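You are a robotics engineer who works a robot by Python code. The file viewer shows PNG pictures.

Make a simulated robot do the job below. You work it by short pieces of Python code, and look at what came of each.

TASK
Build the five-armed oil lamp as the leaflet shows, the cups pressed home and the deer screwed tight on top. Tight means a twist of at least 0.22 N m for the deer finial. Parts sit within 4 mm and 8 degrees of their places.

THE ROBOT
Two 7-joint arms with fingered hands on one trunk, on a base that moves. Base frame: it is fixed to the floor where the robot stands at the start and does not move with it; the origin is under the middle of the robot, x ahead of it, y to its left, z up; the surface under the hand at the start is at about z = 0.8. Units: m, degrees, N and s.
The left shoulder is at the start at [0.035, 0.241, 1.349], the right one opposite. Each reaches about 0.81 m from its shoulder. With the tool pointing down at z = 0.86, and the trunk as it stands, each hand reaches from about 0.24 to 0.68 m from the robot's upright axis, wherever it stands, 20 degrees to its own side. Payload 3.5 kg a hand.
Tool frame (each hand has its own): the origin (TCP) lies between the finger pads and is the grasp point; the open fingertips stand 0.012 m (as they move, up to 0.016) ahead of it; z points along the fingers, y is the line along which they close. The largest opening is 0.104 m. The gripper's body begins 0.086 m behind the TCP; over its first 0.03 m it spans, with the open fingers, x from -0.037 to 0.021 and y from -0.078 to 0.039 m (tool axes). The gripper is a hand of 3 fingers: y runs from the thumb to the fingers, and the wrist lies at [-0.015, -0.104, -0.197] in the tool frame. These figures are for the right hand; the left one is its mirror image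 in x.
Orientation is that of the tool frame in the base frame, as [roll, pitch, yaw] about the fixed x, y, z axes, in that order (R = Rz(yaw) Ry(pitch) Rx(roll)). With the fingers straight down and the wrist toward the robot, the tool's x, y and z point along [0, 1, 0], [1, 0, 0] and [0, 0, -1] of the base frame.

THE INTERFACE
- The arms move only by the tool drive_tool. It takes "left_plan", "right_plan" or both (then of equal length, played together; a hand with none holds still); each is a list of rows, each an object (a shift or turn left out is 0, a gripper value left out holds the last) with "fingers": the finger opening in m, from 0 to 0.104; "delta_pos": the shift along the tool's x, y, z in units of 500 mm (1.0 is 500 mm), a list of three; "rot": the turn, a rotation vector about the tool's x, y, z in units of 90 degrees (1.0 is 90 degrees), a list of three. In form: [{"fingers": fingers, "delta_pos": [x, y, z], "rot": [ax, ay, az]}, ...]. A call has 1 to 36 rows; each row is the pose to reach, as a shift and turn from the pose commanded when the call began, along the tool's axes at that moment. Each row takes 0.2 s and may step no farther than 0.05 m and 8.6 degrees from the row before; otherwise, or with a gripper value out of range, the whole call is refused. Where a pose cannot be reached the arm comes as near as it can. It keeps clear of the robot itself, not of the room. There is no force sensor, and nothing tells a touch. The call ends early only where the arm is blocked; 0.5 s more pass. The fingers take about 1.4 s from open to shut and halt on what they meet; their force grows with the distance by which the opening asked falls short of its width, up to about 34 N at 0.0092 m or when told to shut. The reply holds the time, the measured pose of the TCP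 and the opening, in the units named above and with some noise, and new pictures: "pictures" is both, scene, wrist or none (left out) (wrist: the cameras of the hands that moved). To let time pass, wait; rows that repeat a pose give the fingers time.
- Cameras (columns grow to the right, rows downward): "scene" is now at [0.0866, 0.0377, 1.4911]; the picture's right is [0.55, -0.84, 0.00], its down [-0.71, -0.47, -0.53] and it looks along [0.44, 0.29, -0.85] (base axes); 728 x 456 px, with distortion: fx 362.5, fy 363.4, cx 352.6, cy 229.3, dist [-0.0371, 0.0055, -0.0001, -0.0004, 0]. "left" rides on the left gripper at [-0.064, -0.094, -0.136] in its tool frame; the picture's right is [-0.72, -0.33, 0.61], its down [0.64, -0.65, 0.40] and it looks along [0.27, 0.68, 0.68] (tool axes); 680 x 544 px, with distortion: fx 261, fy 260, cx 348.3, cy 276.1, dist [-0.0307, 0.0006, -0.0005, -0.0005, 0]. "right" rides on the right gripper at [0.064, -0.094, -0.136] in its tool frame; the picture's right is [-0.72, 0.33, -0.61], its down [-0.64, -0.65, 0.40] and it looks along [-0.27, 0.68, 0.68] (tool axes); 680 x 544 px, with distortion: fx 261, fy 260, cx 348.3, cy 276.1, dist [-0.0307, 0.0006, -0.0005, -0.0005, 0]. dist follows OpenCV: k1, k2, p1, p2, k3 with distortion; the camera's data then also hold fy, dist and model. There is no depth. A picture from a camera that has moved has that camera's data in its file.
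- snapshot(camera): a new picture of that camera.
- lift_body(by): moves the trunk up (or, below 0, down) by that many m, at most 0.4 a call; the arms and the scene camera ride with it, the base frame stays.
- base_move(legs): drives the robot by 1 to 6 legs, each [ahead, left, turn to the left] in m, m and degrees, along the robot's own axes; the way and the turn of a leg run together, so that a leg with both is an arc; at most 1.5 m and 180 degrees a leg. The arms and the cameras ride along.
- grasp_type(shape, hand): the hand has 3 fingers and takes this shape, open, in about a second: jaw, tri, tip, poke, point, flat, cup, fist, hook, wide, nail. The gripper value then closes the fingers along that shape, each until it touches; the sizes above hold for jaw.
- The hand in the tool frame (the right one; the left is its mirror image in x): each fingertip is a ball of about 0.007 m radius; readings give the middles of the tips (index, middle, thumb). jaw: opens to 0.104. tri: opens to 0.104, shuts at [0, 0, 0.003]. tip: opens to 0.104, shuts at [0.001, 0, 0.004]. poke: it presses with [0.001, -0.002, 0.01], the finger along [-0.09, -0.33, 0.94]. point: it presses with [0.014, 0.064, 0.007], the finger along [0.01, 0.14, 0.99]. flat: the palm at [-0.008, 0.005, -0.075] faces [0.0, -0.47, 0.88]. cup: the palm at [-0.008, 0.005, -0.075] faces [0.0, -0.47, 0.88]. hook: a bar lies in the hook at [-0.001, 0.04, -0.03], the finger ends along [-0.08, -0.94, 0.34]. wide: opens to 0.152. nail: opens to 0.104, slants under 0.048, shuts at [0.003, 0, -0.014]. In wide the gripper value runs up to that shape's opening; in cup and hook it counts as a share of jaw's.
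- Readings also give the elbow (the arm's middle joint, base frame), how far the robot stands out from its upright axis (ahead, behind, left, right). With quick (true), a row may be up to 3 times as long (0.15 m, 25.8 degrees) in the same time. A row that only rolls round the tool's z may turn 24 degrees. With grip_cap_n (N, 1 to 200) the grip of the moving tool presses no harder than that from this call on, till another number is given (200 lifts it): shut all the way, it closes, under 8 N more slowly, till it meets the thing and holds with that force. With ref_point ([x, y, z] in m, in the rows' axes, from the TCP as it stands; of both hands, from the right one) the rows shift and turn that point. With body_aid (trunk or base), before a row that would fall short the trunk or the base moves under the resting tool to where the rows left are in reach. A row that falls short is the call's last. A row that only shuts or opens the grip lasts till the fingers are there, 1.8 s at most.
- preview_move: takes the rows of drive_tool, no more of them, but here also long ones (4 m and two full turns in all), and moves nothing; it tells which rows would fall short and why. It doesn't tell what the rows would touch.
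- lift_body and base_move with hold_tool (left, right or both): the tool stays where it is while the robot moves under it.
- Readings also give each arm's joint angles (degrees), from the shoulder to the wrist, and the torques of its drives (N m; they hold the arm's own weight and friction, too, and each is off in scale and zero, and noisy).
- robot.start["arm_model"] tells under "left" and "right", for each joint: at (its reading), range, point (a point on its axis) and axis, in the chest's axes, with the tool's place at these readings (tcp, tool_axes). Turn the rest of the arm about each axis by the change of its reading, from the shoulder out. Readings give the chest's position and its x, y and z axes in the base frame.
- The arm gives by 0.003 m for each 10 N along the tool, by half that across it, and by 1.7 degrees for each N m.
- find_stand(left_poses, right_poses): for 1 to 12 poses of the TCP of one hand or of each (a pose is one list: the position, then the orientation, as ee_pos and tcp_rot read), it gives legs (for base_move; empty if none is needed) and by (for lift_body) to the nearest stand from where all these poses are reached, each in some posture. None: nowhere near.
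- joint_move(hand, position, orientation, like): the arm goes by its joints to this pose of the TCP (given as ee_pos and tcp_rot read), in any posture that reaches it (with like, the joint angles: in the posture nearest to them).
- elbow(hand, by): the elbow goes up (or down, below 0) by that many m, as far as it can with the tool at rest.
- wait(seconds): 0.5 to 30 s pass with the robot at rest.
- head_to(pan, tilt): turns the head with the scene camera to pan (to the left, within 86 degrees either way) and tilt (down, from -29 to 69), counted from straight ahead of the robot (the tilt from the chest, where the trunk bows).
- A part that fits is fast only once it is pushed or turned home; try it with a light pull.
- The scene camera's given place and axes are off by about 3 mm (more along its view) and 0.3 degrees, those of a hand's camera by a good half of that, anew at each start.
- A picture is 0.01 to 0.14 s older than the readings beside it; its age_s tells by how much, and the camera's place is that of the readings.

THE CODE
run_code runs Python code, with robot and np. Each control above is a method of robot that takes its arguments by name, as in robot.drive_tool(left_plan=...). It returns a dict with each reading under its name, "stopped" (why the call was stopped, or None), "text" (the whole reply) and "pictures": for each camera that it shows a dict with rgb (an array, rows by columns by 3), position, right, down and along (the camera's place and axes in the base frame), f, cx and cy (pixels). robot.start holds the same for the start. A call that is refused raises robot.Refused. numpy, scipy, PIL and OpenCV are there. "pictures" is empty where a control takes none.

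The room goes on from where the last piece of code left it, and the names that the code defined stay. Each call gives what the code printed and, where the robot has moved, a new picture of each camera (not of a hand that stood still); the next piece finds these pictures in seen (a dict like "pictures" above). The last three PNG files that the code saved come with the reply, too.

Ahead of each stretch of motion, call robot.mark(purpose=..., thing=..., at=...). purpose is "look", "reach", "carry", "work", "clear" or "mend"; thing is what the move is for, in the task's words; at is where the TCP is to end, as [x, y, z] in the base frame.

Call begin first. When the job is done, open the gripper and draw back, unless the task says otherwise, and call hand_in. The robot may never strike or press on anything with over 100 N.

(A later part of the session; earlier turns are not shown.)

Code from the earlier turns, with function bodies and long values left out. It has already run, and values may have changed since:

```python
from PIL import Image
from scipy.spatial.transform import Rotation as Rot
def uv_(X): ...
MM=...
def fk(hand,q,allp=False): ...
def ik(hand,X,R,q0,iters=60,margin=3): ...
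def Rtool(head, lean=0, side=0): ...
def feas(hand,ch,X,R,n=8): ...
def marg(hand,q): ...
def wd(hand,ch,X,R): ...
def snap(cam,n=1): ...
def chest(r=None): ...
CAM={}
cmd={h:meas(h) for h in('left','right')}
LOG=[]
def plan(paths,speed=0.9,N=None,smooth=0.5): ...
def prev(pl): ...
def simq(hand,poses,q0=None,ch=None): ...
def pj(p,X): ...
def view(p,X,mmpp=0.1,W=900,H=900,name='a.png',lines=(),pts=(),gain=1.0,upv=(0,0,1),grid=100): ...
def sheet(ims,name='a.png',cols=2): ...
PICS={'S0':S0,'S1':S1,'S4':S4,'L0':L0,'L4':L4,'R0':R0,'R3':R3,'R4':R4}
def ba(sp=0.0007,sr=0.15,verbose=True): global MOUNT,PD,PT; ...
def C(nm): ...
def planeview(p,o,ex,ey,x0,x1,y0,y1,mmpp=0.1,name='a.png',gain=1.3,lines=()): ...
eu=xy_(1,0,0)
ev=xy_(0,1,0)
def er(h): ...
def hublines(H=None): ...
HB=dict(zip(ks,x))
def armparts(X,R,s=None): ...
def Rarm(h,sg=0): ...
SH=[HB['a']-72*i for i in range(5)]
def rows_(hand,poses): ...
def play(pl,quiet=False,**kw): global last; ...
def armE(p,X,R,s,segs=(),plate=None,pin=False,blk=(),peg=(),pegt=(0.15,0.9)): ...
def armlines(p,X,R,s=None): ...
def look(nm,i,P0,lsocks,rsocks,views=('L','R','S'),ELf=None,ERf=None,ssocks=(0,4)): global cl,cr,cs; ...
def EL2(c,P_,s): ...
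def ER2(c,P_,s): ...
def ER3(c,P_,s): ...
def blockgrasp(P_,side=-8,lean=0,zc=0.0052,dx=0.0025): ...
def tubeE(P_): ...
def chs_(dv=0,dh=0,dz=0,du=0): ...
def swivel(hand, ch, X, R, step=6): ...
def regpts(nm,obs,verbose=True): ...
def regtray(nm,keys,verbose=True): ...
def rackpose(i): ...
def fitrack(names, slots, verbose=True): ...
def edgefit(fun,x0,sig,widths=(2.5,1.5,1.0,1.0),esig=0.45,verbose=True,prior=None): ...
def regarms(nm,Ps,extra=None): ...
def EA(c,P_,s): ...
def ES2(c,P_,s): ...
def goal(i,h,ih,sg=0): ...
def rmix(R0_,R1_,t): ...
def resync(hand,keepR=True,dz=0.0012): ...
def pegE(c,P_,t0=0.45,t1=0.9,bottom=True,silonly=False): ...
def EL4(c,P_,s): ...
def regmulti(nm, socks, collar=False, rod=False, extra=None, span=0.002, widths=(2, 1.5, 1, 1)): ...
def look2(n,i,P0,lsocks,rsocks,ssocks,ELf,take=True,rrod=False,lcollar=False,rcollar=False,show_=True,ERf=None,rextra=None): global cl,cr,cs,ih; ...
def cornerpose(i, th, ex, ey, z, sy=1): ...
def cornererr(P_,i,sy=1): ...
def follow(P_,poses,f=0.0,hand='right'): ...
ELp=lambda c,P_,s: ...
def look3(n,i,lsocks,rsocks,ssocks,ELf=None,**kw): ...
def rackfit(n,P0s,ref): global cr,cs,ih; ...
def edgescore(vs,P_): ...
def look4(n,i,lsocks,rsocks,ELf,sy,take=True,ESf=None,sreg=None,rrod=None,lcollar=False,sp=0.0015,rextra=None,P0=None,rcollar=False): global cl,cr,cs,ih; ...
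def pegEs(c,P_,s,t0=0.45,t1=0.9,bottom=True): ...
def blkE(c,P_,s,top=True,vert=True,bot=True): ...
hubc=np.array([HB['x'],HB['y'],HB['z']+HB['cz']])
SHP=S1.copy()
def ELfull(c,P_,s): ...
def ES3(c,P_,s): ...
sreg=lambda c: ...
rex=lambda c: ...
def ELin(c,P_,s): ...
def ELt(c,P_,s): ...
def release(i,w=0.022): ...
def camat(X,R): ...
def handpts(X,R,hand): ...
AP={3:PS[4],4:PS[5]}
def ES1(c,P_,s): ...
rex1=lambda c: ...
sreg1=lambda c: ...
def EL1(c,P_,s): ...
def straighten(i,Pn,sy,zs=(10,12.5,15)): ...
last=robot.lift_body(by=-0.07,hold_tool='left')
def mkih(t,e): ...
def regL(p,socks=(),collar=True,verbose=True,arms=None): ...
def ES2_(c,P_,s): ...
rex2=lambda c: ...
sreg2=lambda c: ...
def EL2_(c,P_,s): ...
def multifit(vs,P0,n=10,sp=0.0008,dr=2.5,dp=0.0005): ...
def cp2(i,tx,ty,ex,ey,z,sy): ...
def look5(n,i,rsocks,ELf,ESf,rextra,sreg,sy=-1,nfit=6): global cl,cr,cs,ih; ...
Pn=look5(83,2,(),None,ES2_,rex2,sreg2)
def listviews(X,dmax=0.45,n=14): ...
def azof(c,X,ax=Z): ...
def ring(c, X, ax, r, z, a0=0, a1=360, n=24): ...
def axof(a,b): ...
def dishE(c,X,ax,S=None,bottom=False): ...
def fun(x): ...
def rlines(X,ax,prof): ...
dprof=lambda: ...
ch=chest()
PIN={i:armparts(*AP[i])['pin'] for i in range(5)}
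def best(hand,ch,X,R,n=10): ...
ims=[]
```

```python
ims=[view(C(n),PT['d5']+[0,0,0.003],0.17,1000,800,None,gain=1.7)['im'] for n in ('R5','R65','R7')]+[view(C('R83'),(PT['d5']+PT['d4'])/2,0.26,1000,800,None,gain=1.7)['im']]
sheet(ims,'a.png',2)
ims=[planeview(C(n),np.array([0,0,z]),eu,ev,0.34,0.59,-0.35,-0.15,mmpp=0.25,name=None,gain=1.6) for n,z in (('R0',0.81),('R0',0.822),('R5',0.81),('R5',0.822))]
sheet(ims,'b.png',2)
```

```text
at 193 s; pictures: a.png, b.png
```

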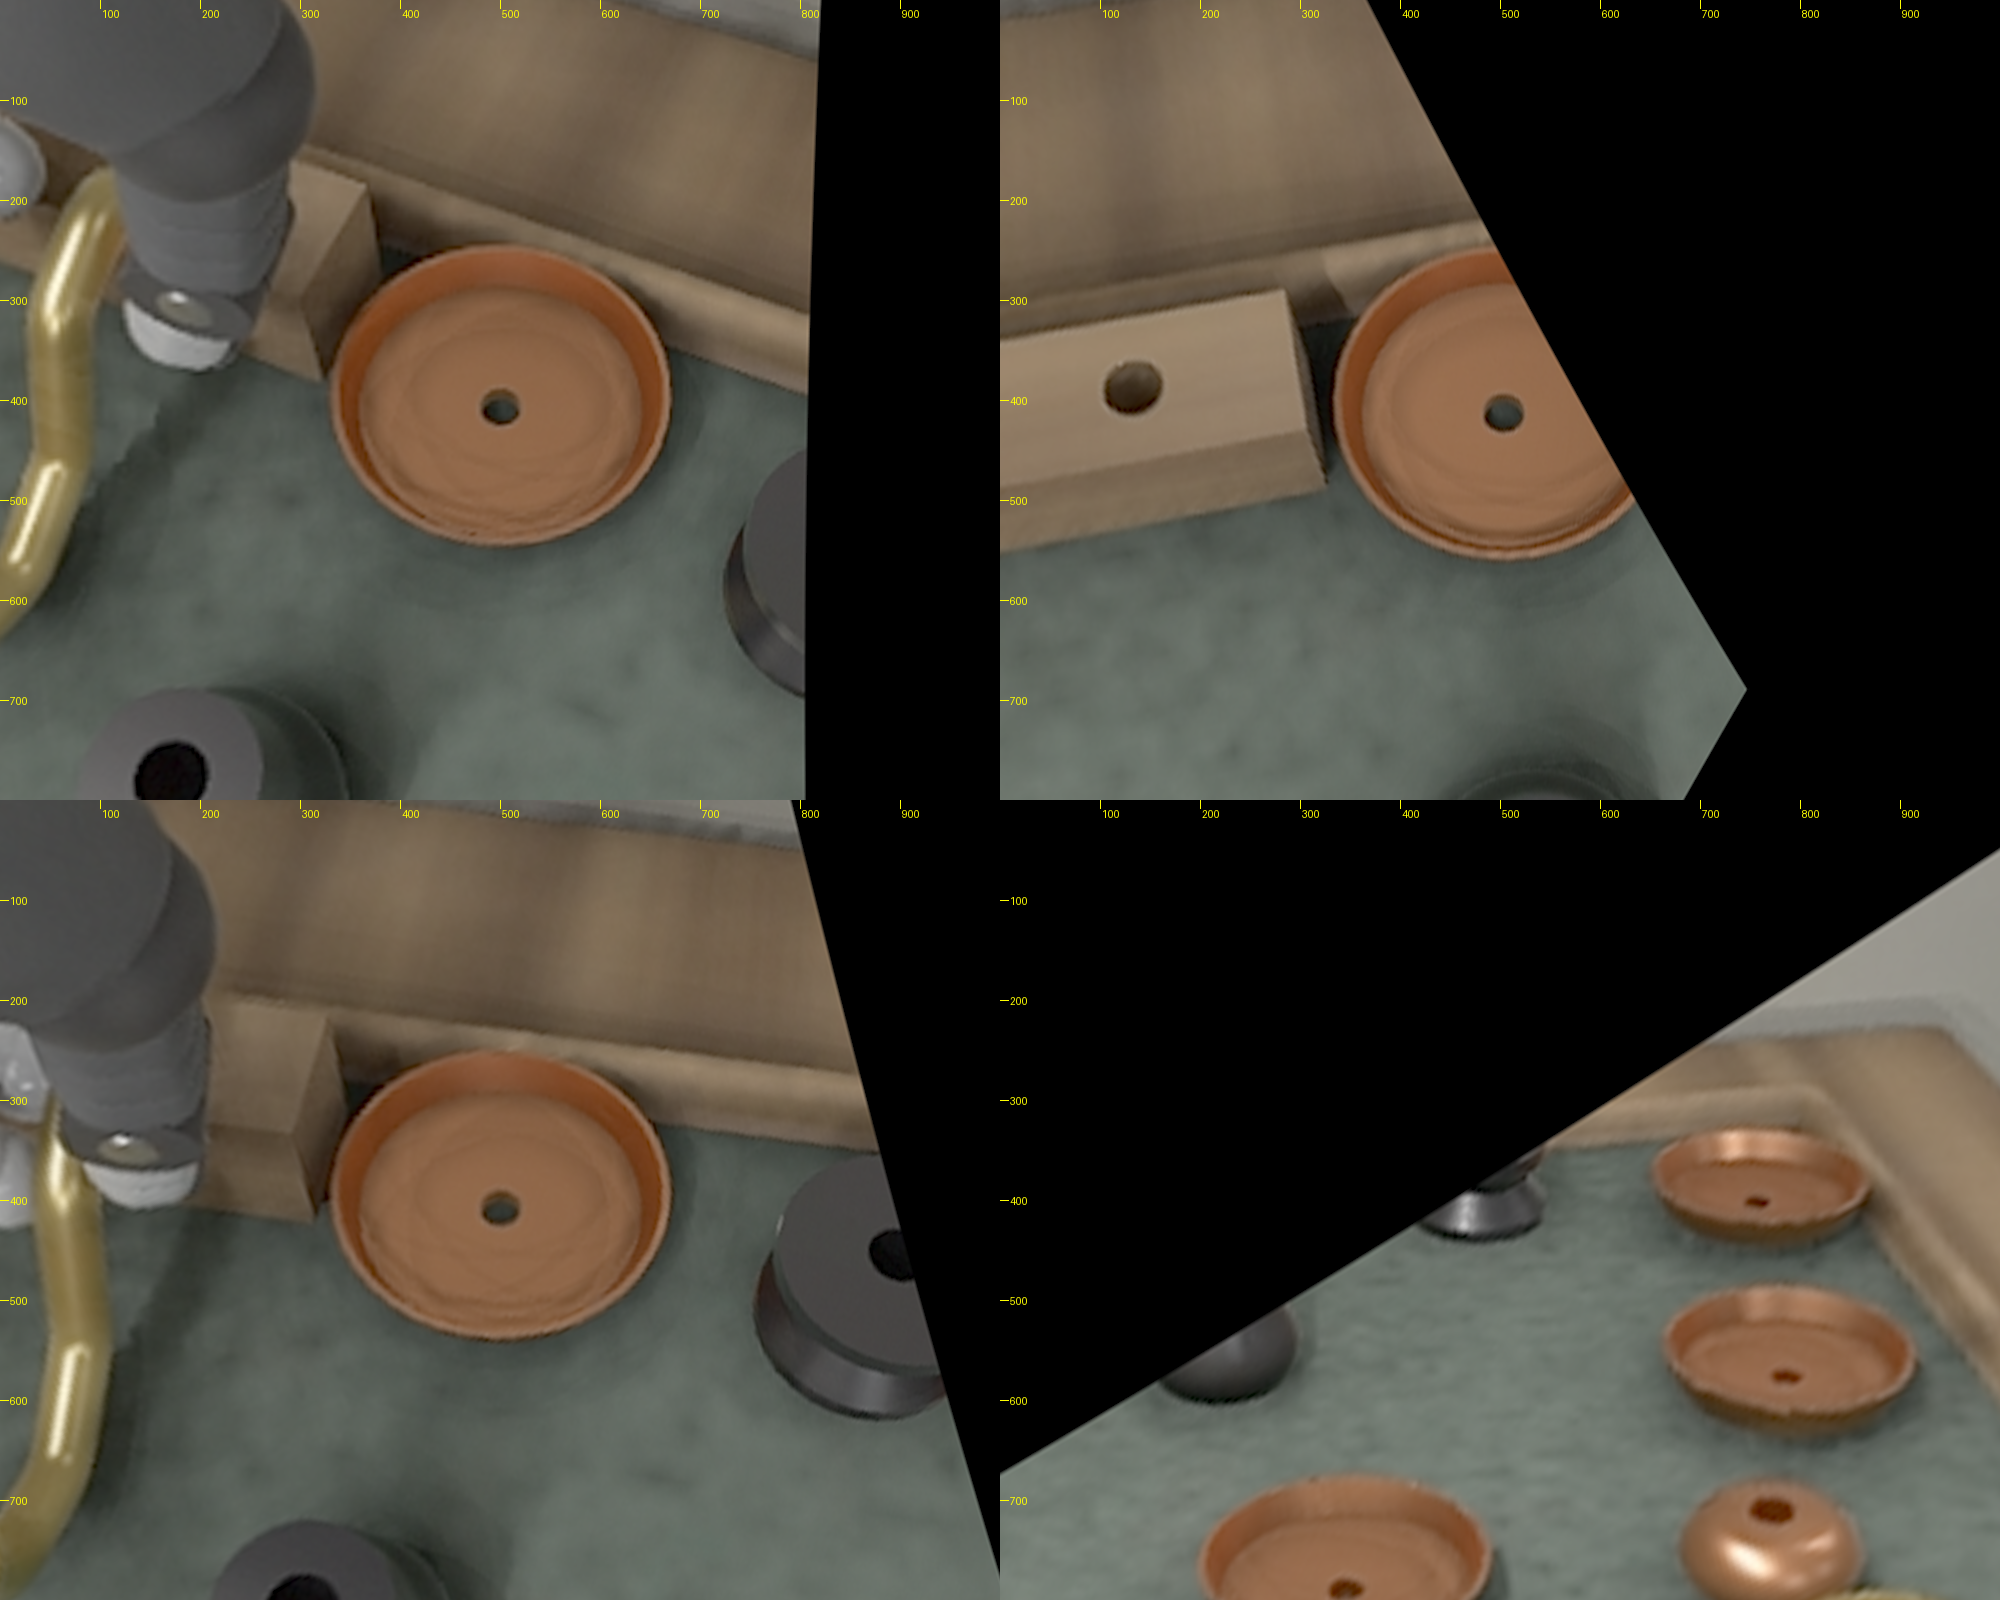

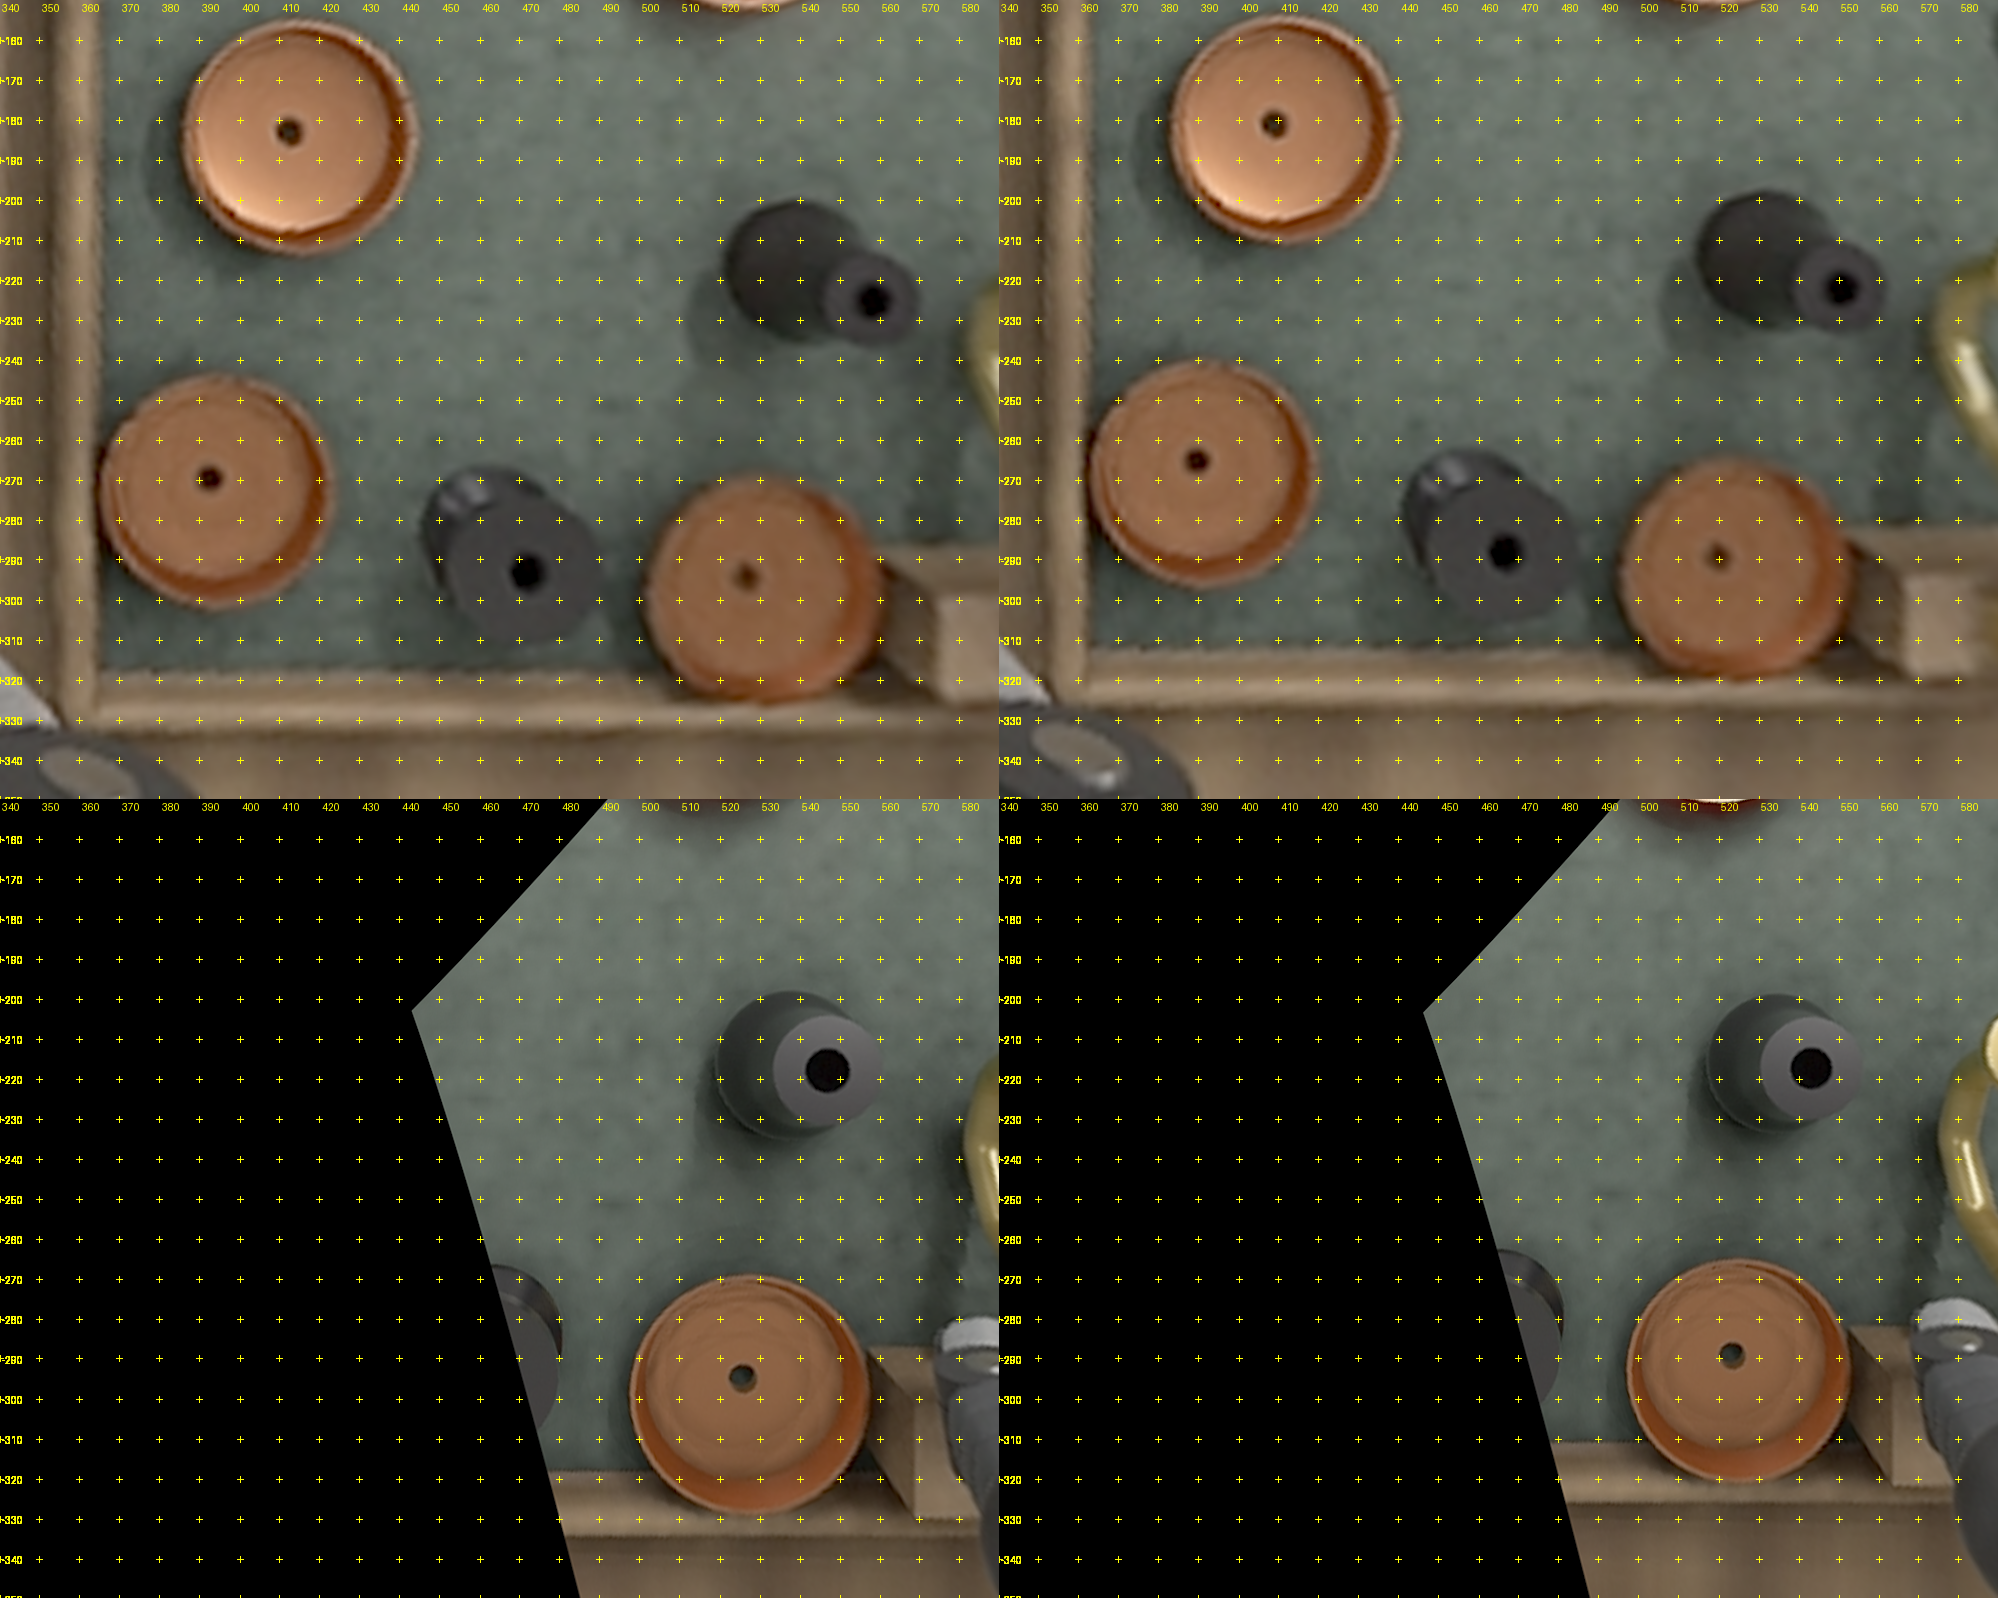

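```python
print(CAM['left'][0],cmd['left'])
def camat(hand,X,R,like):
    t,Q=CAM[hand]; p=dict(like); M=R@Q; p['position']=X+R@t; p['right'],p['down'],p['along']=M[:,0],M[:,1],M[:,2]; return p
cL=C('L83'); print(pj(camat('left',*cmd['left'],cL),PIN[0]),pj(cL,PIN[0]))
for az,r,z,h,ln in((140,0.30,1.05,-8,30),(145,0.30,1.05,-14,30),(150,0.29,1.05,-12,30),(150,0.29,1.06,-15,35),(155,0.28,1.06,-8,35)):
    R=Rtool(h,ln,0); cp=np.array([HB['x'],HB['y'],z])+r*er(az); X=cp-R@CAM['left'][0]; c=camat('left',X,R,cL)
    print(az,r,h,X,'d pin0 %.3f'%np.linalg.norm((X-PIN[0])[:2]),[pj(c,PIN[i]).round(0).tolist() for i in range(5)],pj(c,PT['rod']+[0,0,0.1]).round(0),'wd %.3f'%wd('left',ch,X,R),simq('left',[(X,R,0)])[0][0].round(0))
for h in(-71,-60,-51,-40):
    b=best('right',ch,PT['d4']+[0,0,0.008],Rtool(h),10); print(h,None if b is None else (b[0].round(0),b[1],uv_(b[2])))
im=Image.fromarray(PICS['L83']['rgb']); im.save('a.png')
```

```text
[-0.064  -0.094  -0.1374] (array([0.2995, 0.5715, 0.978 ]), array([[ 0.1392,  0.8576,  0.4951],
       [ 0.9903, -0.1205, -0.0696],
       [-0.    ,  0.5   , -0.866 ]]))
[467.164  277.8534] [466.6002 275.9999]
140 0.3 -8 [0.2515 0.6209 0.978 ] d pin0 0.131 [[484.0, 219.0], [458.0, 183.0], [551.0, 99.0], [731.0, 2.0], [755.0, 77.0]] [434. -82.] wd 0.510 [ 41.  27. -48.  69. 104. -38. -68.]
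145 0.3 -14 [0.2392 0.5834 0.978 ] d pin0 0.103 [[433.0, 252.0], [417.0, 215.0], [493.0, 142.0], [623.0, 71.0], [627.0, 143.0]] [377.   1.] wd 0.493 [ 39.  30. -49.  76. 105. -40. -69.]
150 0.29 -12 [0.2328 0.562  0.978 ] d pin0 0.091 [[416.0, 267.0], [408.0, 222.0], [486.0, 150.0], [612.0, 85.0], [600.0, 170.0]] [361.  17.] wd 0.470 [ 36.  33. -51.  84. 100. -35. -62.]
150 0.29 -15 [0.2397 0.5521 1.0014] d pin0 0.079 [[428.0, 301.0], [418.0, 255.0], [493.0, 186.0], [614.0, 130.0], [611.0, 212.0]] [376.  70.] wd 0.468 [ 35.  32. -48.  84. 106. -37. -68.]
155 0.28 -8 [0.2332 0.5456 1.0014] d pin0 0.080 [[429.0, 300.0], [428.0, 247.0], [512.0, 175.0], [648.0, 119.0], [620.0, 223.0]] [382.  57.] wd 0.441 [ 32.  36. -51.  93.  97. -26. -55.]
-71 (array([-33.,   6.,  34., 107., -14., -85., 100.]), np.float64(28.637870361967728), array([ 0.1071, -0.1785,  1.0911]))
-60 (array([-39.,   9.,  30., 109., -12., -78.,  98.]), np.float64(26.913343442208557), array([ 0.0955, -0.2045,  1.1105]))
-51 (array([-44.,  12.,  27., 110., -10., -72.,  97.]), np.float64(21.775577981616316), array([ 0.0907, -0.2277,  1.1293]))
-40 (array([-43.,   3.,  34., 111., -11., -61.,  78.]), np.float64(23.281301111998808), array([ 0.0647, -0.1934,  1.1199]))
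at 193 s; pictures: a.png
```

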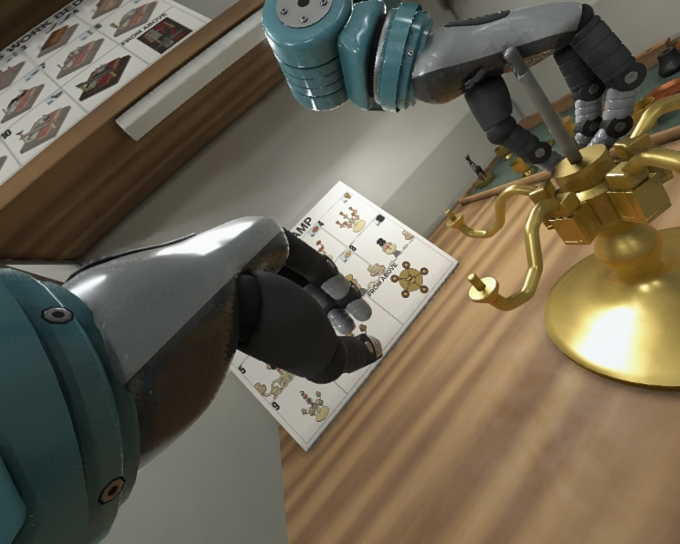

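```python
RLc=Rtool(-14,35,0); XLc=np.array([HB['x'],HB['y'],1.055])+0.31*er(145)-RLc@CAM['left'][0]; print(XLc,np.linalg.norm((XLc-PIN[0])[:2]))
X,R=cmd['right']; o=er(SH[2])
Xh=PT['d2']+[0,0,0.042]; Hd=34
def rz(a): return Rot.from_euler('z',a,degrees=True).as_matrix()
def mkunw():
    X,R=cmd['right']; y=R[:,1]; h0=np.degrees(np.arctan2(y[1],y[0]))%360
    w=[(X+[0,0,0.035]+0.004*o,R,0.018),(X+[0,0,0.075]+0.025*o,Rtool(h0-8),0.022)]
    A=w[-1][0]; B=Xh+[0,0,0.085]
    for t,dz,du in((0.15,0.025,0.02),(0.35,0.04,0.035),(0.6,0.04,0.03),(0.85,0.025,0.012),(1.0,0,0)):
        w.append((A+(B-A)*t+[0,0,dz]+du*eu,Rtool(h0-8+(Hd+6-h0+8)*t),0.022+0.05*t))
    w.append((Xh,Rtool(Hd),0.072)); return w
pl=plan({'right':mkunw()},speed=0.92); N=len(pl['right'])
pl['left']=plan({'left':[(XLc,RLc,0.012)]},N=10)['left']; pl['left']+= [pl['left'][-1]]*(N-10)
prev(pl)
for (q,e,el),(X_,R_,f) in list(zip(simq('right',pl['right']),pl['right']))[::2]: print(X_,q.round(0),e,uv_(el).round(2),'rod %.3f'%min(np.linalg.norm(p-np.array([HB['x'],HB['y'],min(p[2],1.0375)]))-r for p,r in handpts(X_,R_,'right')))
```

```text
[0.2365 0.5878 0.9964] 0.1083287372849632
30 rows; right hand would fall short: row 26, 27, 28, 29, 30 (row 26: joint 2, 7 at its end (1 is at the shoulder); short by 0.006 m and 3.0 degrees; another posture of the arm reaches the last pose; with body_aid the robot looks for a place from which the rows are in reach)
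left fingertips at the last pose, as now bent (base frame): [[0.248, 0.579, 1.001], [0.252, 0.595, 1.001], [0.227, 0.59, 0.986]]
right fingertips at the last pose, as now bent (base frame): [[0.534, 0.063, 0.85], [0.546, 0.051, 0.85], [0.523, 0.047, 0.85]]
[0.3543 0.3583 0.9514] [ 64.  22. -81.  70. -88. 104.  42.] 0 [0.47 0.03 1.22] rod 0.001
[0.3736 0.3417 1.0114] [ 68.  29. -77.  78. -82. 109.  54.] 0 [ 0.48 -0.    1.24] rod 0.046
[0.3974 0.3212 1.0234] [ 66.  37. -73.  81. -77. 105.  64.] 0 [ 0.49 -0.05  1.24] rod 0.075
[0.4194 0.3007 1.0287] [ 64.  46. -70.  85. -74.  99.  73.] 0 [ 0.49 -0.09  1.25] rod 0.096
[0.4384 0.2791 1.0289] [ 60.  54. -67.  89. -71.  91.  82.] 0 [ 0.48 -0.14  1.25] rod 0.117
[0.4569 0.2574 1.0286] [ 56.  63. -64.  93. -69.  83.  90.] 0 [ 0.47 -0.18  1.26] rod 0.140
[0.4701 0.2338 1.0239] [ 51.  72. -63.  98. -67.  71.  97.] 0 [ 0.45 -0.22  1.28] rod 0.161
[0.4816 0.2097 1.0178] [ 46.  81. -64. 104. -64.  58. 105.] 0 [ 0.43 -0.26  1.3 ] rod 0.185
[0.493  0.1855 1.0115] [ 41.  89. -66. 108. -62.  44. 112.] 0 [ 0.4  -0.28  1.33] rod 0.210
[0.5016 0.1604 1.0019] [ 37.  96. -70. 113. -62.  29. 121.] 0 [ 0.39 -0.29  1.36] rod 0.238
[0.5091 0.1349 0.9909] [ 31. 101. -72. 117. -70.  14. 139.] 0 [ 0.38 -0.3   1.38] rod 0.266
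[0.5166 0.1094 0.9797] [ 109.  113. -138.  120. -108.   29.  172.] 0 [ 0.3  -0.34  1.3 ] rod 0.295
[0.5237 0.0837 0.963 ] [ 136.  141. -144.  122. -124.   54.  172.] 0 [ 0.21 -0.3   1.18] rod 0.324
[0.5304 0.0586 0.9386] [ 137.  147. -143.  116. -125.   51.  172.] 0.02426769443062683 [ 0.18 -0.29  1.16] rod 0.333
[0.5317 0.0536 0.8664] [ 139.  147. -147.  105. -123.   45.  172.] 0.04646506545937601 [ 0.19 -0.28  1.15] rod 0.321
at 193 s; pictures: scene
```

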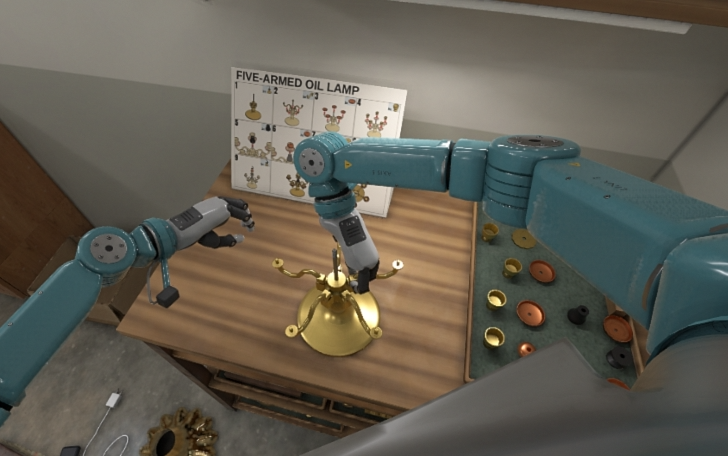

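```python
def fkw(hand,q,ch=None):
    c,Rc=ch or chest(); x,R,pts,axs=fk(hand,q,True); return c+Rc@x,Rc@R,c+pts@Rc.T
def ikw(hand,X,R,q0,ch=None):
    c,Rc=ch or chest(); return ik(hand,Rc.T@(np.array(X)-c),Rc.T@R,np.array(q0,float),60)
X,R=cmd['right']; y=R[:,1]; h0=np.degrees(np.arctan2(y[1],y[0]))%360
A=(X+[0,0,0.075]+0.025*o,Rtool(h0-8)); qa=simq('right',plan({'right':[(X+[0,0,0.035]+0.004*o,R,0.018),(*A,0.022)]})['right'])[-1][0]
for Hd in(34,20):
  B=(Xh+[0,0,0.06],Rtool(Hd))
  for q0 in([5,60,-50,103,-20,-45,100],[-15,40,-20,105,0,-45,60]):
    qb,e=ikw('right',*B,q0); print(Hd,qa.round(0),qb.round(0),e)
    for t in np.linspace(0,1,9):
        x,Rr,p=fkw('right',qa+(qb-qa)*t); print('   ',x,'head %.0f tilt %.0f'%(np.degrees(np.arctan2(Rr[1,1],Rr[0,1])),np.degrees(np.arccos(-Rr[2,2]))),'elbow',uv_(p[3]).round(2),'wrist',uv_(p[5]).round(2))
```

```text
34 [ 68.  28. -77.  77. -82. 110.  54.] [-14.  98. -52. 120. -20. -39. 131.] 0
    [0.3718 0.3432 1.0152] head -127 tilt 0 elbow [0.48 0.   1.24] wrist [0.54 0.27 1.21]
    [0.3368 0.3265 0.9673] head -150 tilt 10 elbow [ 0.47 -0.06  1.21] wrist [0.55 0.21 1.15]
    [0.3184 0.3126 0.9406] head -175 tilt 16 elbow [ 0.46 -0.11  1.19] wrist [0.54 0.14 1.11]
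    [0.3229 0.2976 0.9249] head 157 tilt 20 elbow [ 0.44 -0.17  1.19] wrist [0.53 0.07 1.08]
    [0.3491 0.2749 0.9127] head 128 tilt 21 elbow [ 0.42 -0.22  1.21] wrist [0.51 0.   1.06]
    [0.3909 0.239  0.902 ] head 100 tilt 19 elbow [ 0.4  -0.25  1.24] wrist [ 0.48 -0.06  1.06]
    [0.44   0.1878 0.8953] head 76 tilt 16 elbow [ 0.39 -0.28  1.28] wrist [ 0.46 -0.1   1.07]
    [0.4889 0.1238 0.8979] head 54 tilt 9 elbow [ 0.39 -0.29  1.32] wrist [ 0.44 -0.14  1.09]
    [0.5317 0.0537 0.9149] head 34 tilt 0 elbow [ 0.4  -0.28  1.36] wrist [ 0.42 -0.16  1.11]
34 [ 68.  28. -77.  77. -82. 110.  54.] [-63.  60.  23. 120.  13. -36.  66.] 0
    [0.3718 0.3432 1.0152] head -127 tilt 0 elbow [0.48 0.   1.24] wrist [0.54 0.27 1.21]
    [0.2778 0.3574 0.9899] head -143 tilt 26 elbow [ 0.46 -0.04  1.18] wrist [0.53 0.23 1.15]
    [0.2435 0.3801 1.0042] head -163 tilt 45 elbow [ 0.42 -0.09  1.14] wrist [0.52 0.17 1.1 ]
    [0.2751 0.394  1.0172] head 169 tilt 54 elbow [ 0.38 -0.15  1.12] wrist [0.51 0.1  1.07]
    [0.3487 0.3787 1.0082] head 129 tilt 54 elbow [ 0.34 -0.2   1.12] wrist [0.49 0.03 1.05]
    [0.431  0.3259 0.9804] head 90 tilt 46 elbow [ 0.31 -0.25  1.14] wrist [ 0.47 -0.04  1.04]
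    [0.4958 0.2432 0.9482] head 65 tilt 33 elbow [ 0.28 -0.29  1.18] wrist [ 0.45 -0.1   1.06]
    [0.5302 0.1473 0.9242] head 47 tilt 17 elbow [ 0.27 -0.32  1.22] wrist [ 0.43 -0.14  1.08]
    [0.5317 0.0536 0.9149] head 34 tilt 0 elbow [ 0.27 -0.34  1.27] wrist [ 0.42 -0.16  1.11]
20 [ 68.  28. -77.  77. -82. 110.  54.] [-15.  95. -48. 123.  -7. -50. 130.] 0
    [0.3718 0.3432 1.0152] head -127 tilt 0 elbow [0.48 0.   1.24] wrist [0.54 0.27 1.21]
    [0.3266 0.3343 0.9724] head -150 tilt 12 elbow [ 0.47 -0.05  1.21] wrist [0.55 0.21 1.16]
    [0.3038 0.3307 0.9544] head -177 tilt 21 elbow [ 0.46 -0.11  1.19] wrist [0.54 0.15 1.11]
    [0.3108 0.326  0.946 ] head 153 tilt 25 elbow [ 0.44 -0.16  1.19] wrist [0.52 0.08 1.08]
    [0.3444 0.3106 0.9365] head 121 tilt 27 elbow [ 0.42 -0.21  1.2 ] wrist [0.5  0.02 1.07]
    [0.3944 0.276  0.9226] head 91 tilt 25 elbow [ 0.4  -0.25  1.23] wrist [ 0.48 -0.04  1.06]
    [0.4485 0.2188 0.9086] head 65 tilt 20 elbow [ 0.39 -0.28  1.27] wrist [ 0.46 -0.08  1.07]
    [0.4964 0.1418 0.9029] head 41 tilt 12 elbow [ 0.39 -0.29  1.31] wrist [ 0.44 -0.12  1.09]
    [0.5317 0.0536 0.9149] head 20 tilt 0 elbow [ 0.4  -0.29  1.35] wrist [ 0.42 -0.14  1.11]
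20 [ 68.  28. -77.  77. -82. 110.  54.] [-56.  59.  18. 123.   8. -50.  79.] 0
    [0.3718 0.3432 1.0152] head -127 tilt 0 elbow [0.48 0.   1.24] wrist [0.54 0.27 1.21]
    [0.2774 0.3649 0.9908] head -145 tilt 25 elbow [ 0.46 -0.04  1.19] wrist [0.53 0.23 1.16]
    [0.2422 0.3941 1.0074] head -166 tilt 44 elbow [ 0.43 -0.09  1.15] wrist [0.52 0.18 1.11]
    [0.2739 0.4134 1.0234] head 164 tilt 53 elbow [ 0.39 -0.14  1.12] wrist [0.5  0.11 1.08]
    [0.3493 0.4019 1.0162] head 122 tilt 52 elbow [ 0.35 -0.19  1.12] wrist [0.48 0.05 1.06]
    [0.4338 0.3498 0.987 ] head 81 tilt 45 elbow [ 0.32 -0.24  1.14] wrist [ 0.47 -0.02  1.05]
    [0.4997 0.2634 0.9508] head 55 tilt 32 elbow [ 0.29 -0.28  1.17] wrist [ 0.45 -0.07  1.06]
    [0.5329 0.159  0.9235] head 36 tilt 17 elbow [ 0.27 -0.31  1.2 ] wrist [ 0.43 -0.11  1.08]
    [0.5317 0.0536 0.9149] head 20 tilt 0 elbow [ 0.26 -0.33  1.25] wrist [ 0.42 -0.14  1.11]
at 193 s; pictures: none, as the robot has not moved
```

```python
def tryprev(poses):
    n=len(poses); idx=np.unique(np.linspace(0,n-1,min(n,36)).round().astype(int))
    r=robot.preview_move(right_plan=rows_('right',[poses[i] for i in idx])); return r['text'].split('\n')[0][:190]
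Hd=34
def mkunw2(side,Hend=34,zc=0.0,pw=1.0):
    X,R=cmd['right']; y=R[:,1]; h0=np.degrees(np.arctan2(y[1],y[0]))%360
    w=[(X+[0,0,0.035]+0.004*o,R,0.018),(X+[0,0,0.075]+0.025*o,Rtool(h0-8),0.022)]
    A=w[-1][0]; B=Xh+[0,0,0.06]
    for t,dz,du,s in((0.15,0.025,0.02,0),(0.35,0.04,0.035,0.2),(0.6,0.04+zc,0.03,0.8),(0.8,0.02+zc,0.015,1),(1.0,0,0,0.4)):
        w.append((A+(B-A)*t+[0,0,dz]+du*eu,Rtool(h0-8+(Hend+8-h0+8)*t**pw,0,side*s),0.022+0.05*t))
    w.append((Xh,Rtool(Hend),0.072)); return w
tail=[(PT['d2']+[0,0,0.01],Rtool(34),0.06),(PT['d2']+[0,0,0.12],Rtool(34),0.06),(PIN[1]+[0,0,0.06],Rtool(45),0.06),(PIN[0]+[0,0,0.05],Rtool(50),0.06),(PIN[0],Rtool(50),0.06)]
for side in(-15,-10,-5,0,5,10,15):
    p_=plan({'right':mkunw2(side)},speed=0.92)['right']; qs=simq('right',p_)
    print(side,len(p_),tryprev(p_+tail),'| sim',qs[-1][0].round(0),'min|q6| %.0f'%min(abs(q[0][5]) for q in qs),'elbow v %.2f'%min(uv_(q[2])[1] for q in qs))
```

```text
-15 30 right hand would fall short: row 22, 23, 24, 25, 26, 27, 28, 29, 30, 31, 32, 33, 34, 35 (row 22: joint 3, 7 at its end (1 is at the shoulder); short by 0.013 m and 7.0 degrees; another postu | sim [ 140.  147. -147.  103. -122.   45.  172.] min|q6| 11 elbow v -0.34
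-10 30 right hand would fall short: row 23, 24, 25, 26, 27, 28, 29, 30, 31, 32, 33, 34, 35 (row 23: joint 3, 7 at its end (1 is at the shoulder); short by 0.015 m and 8.0 degrees; another posture o | sim [ 140.  147. -147.  103. -122.   45.  172.] min|q6| 12 elbow v -0.34
-5 30 every row is in reach | sim [ 140.  147. -147.  103. -122.   45.  172.] min|q6| 10 elbow v -0.34
0 30 every row is in reach | sim [-28.  83. -35. 109. -20. -36. 120.] min|q6| 7 elbow v -0.30
5 30 every row is in reach | sim [  7.  86. -72. 109. -23. -37. 127.] min|q6| 3 elbow v -0.30
10 30 every row is in reach | sim [  47.   86. -115.  109.  -24.  -38.  132.] min|q6| 3 elbow v -0.31
15 30 every row is in reach | sim [  76.   83. -147.  109.  -26.  -40.  137.] min|q6| 2 elbow v -0.32
at 193 s; pictures: scene
```

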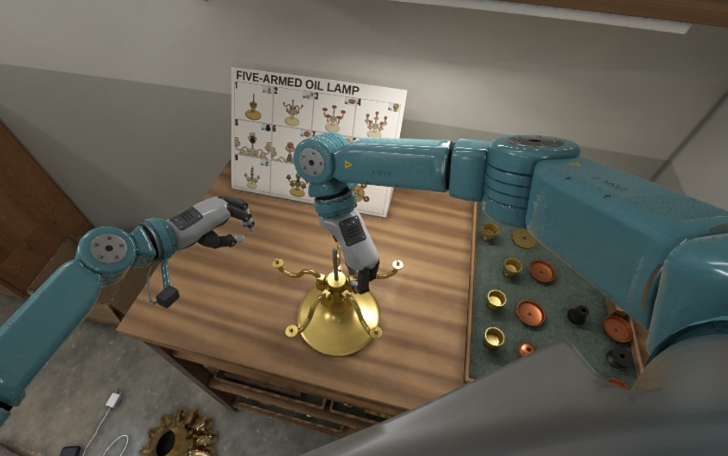

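```python
release(2,0.018)
pl=plan({'right':mkunw2(5)},speed=0.92); N=len(pl['right'])
pl['left']=plan({'left':[(XLc,RLc,0.012)]},N=10)['left']; pl['left']+= [pl['left'][-1]]*(N-10)
r=prev(pl); assert 'every row' in r['text']
THING='first copper dish'
robot.mark(purpose='reach',thing=THING,at=Xh.tolist())
play(pl,grip_cap_n=8)
PICS['R84']=snap('right',5); PICS['L84']=snap('left',6); PICS['S84']=snap('scene',6); print(last['right_fingertips'])
```

```text
width 0.0171
30 rows; every row is in reach
left fingertips at the last pose, as now bent (base frame): [[0.248, 0.579, 1.001], [0.252, 0.595, 1.001], [0.227, 0.59, 0.986]]
right fingertips at the last pose, as now bent (base frame): [[0.54, 0.067, 0.849], [0.551, 0.053, 0.849], [0.517, 0.044, 0.85]]
right pos [0.532  0.0534 0.8529] meas-cmd mm [ 0.3 -0.2 -2. ] rot [-0.42  0.08 -0.1 ] w 0.0721 q [-6.1, 85.1, -58.8, 108.5, -21.0, -36.7, 123.9] tq [2.5, 11.25, 3.85, 0.7, -0.27, -0.07, -0.08] elbow [0.4584, -0.1514, 1.2959]
left pos [0.2365 0.5871 0.9959] meas-cmd mm [-0.  -0.7 -0.5] rot [ 0.02  0.1  -0.1 ] w 0.0115 q [36.2, 29.1, -43.3, 76.1, 108.7, -43.0, -74.0] tq [12.89, 3.03, 4.06, 3.75, 0.61, 0.21, -0.03] elbow [-0.1909, 0.5086, 1.1345]
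t 201.2 chest [0.0027, 0.1387, 1.3502] stopped None
[[0.0062, 0.0433, 0.0041], [-0.0113, 0.0431, 0.0046], [0.0006, -0.0439, 0.0034]]
at 201 s; pictures: scene, right, left
```

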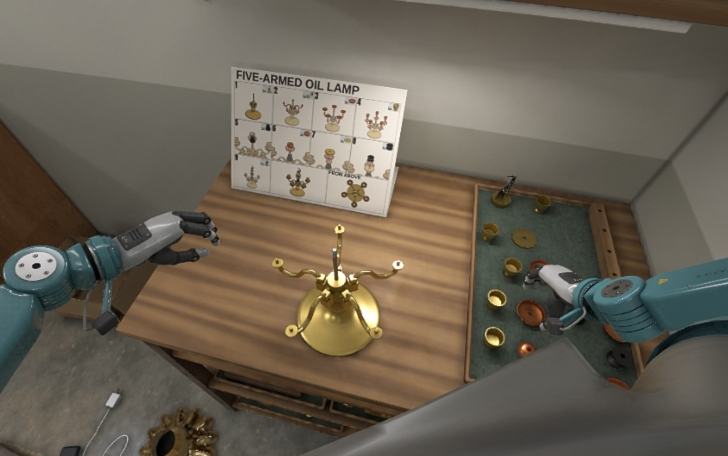

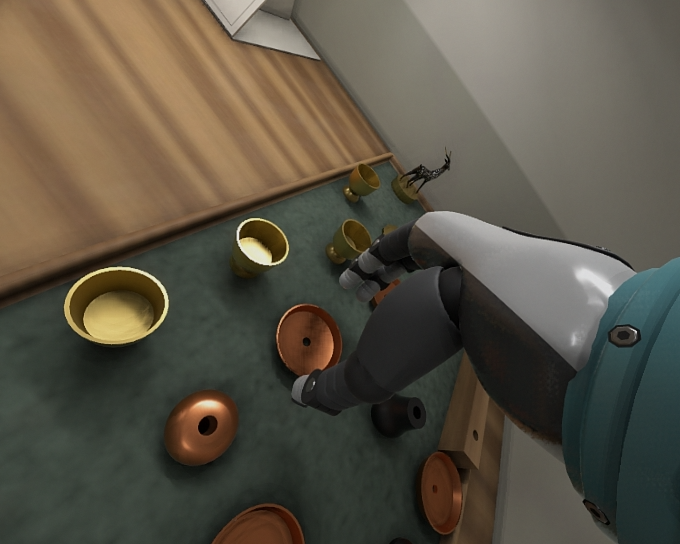

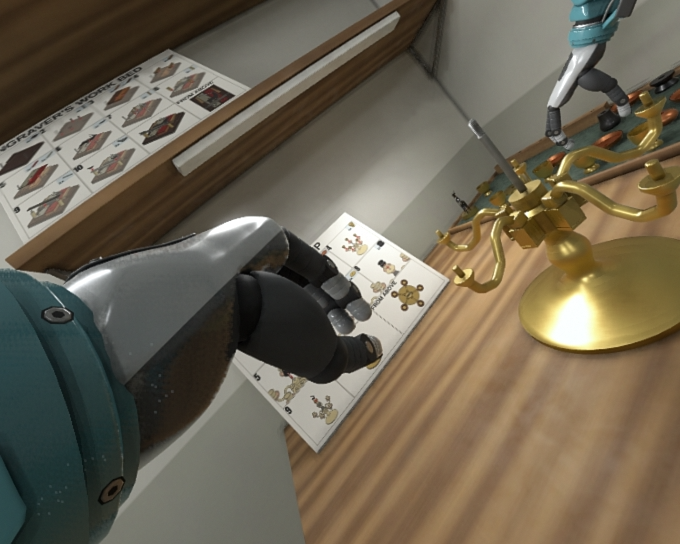

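```python
full=lambda c,i,**k:armE(c,*AP[i],SHP,segs=[1,2,3,4],plate=(0,360),pin=True)
cl=regmulti('L84',(),collar=True,rod=True,extra=lambda c:[full(c,i) for i in(0,1,4)],span=0.003)
cs=regmulti('S84',(),collar=True,extra=lambda c:[armE(c,*AP[i],SHP,segs=[1,2,3,4],plate=(0,360)) for i in(0,1,3,4)],span=0.002)
L=[l for i in range(5) for l in armlines(cl,*AP[i])]; Ls=[l for i in range(5) for l in armlines(cs,*AP[i])]
view(cl,hubc+[0,0,0.02],0.14,1900,1100,'a.png',gain=1.2,lines=L+hublines()); view(cs,hubc+[0,0,0.0],0.2,1400,1300,'b.png',gain=1.2,lines=Ls+hublines());
```

```text
edge rms px 0.29 used ['252/290'] max prior dev 0.7
L84 [-1.1 -0.1  0.2] [-0.08 -0.01  0.03]
edge rms px 0.27 used ['270/302'] max prior dev 1.4
S84 [-1.1 -0.6 -2.1] [0.03 0.11 0.06]
at 201 s; pictures: a.png, b.png
```

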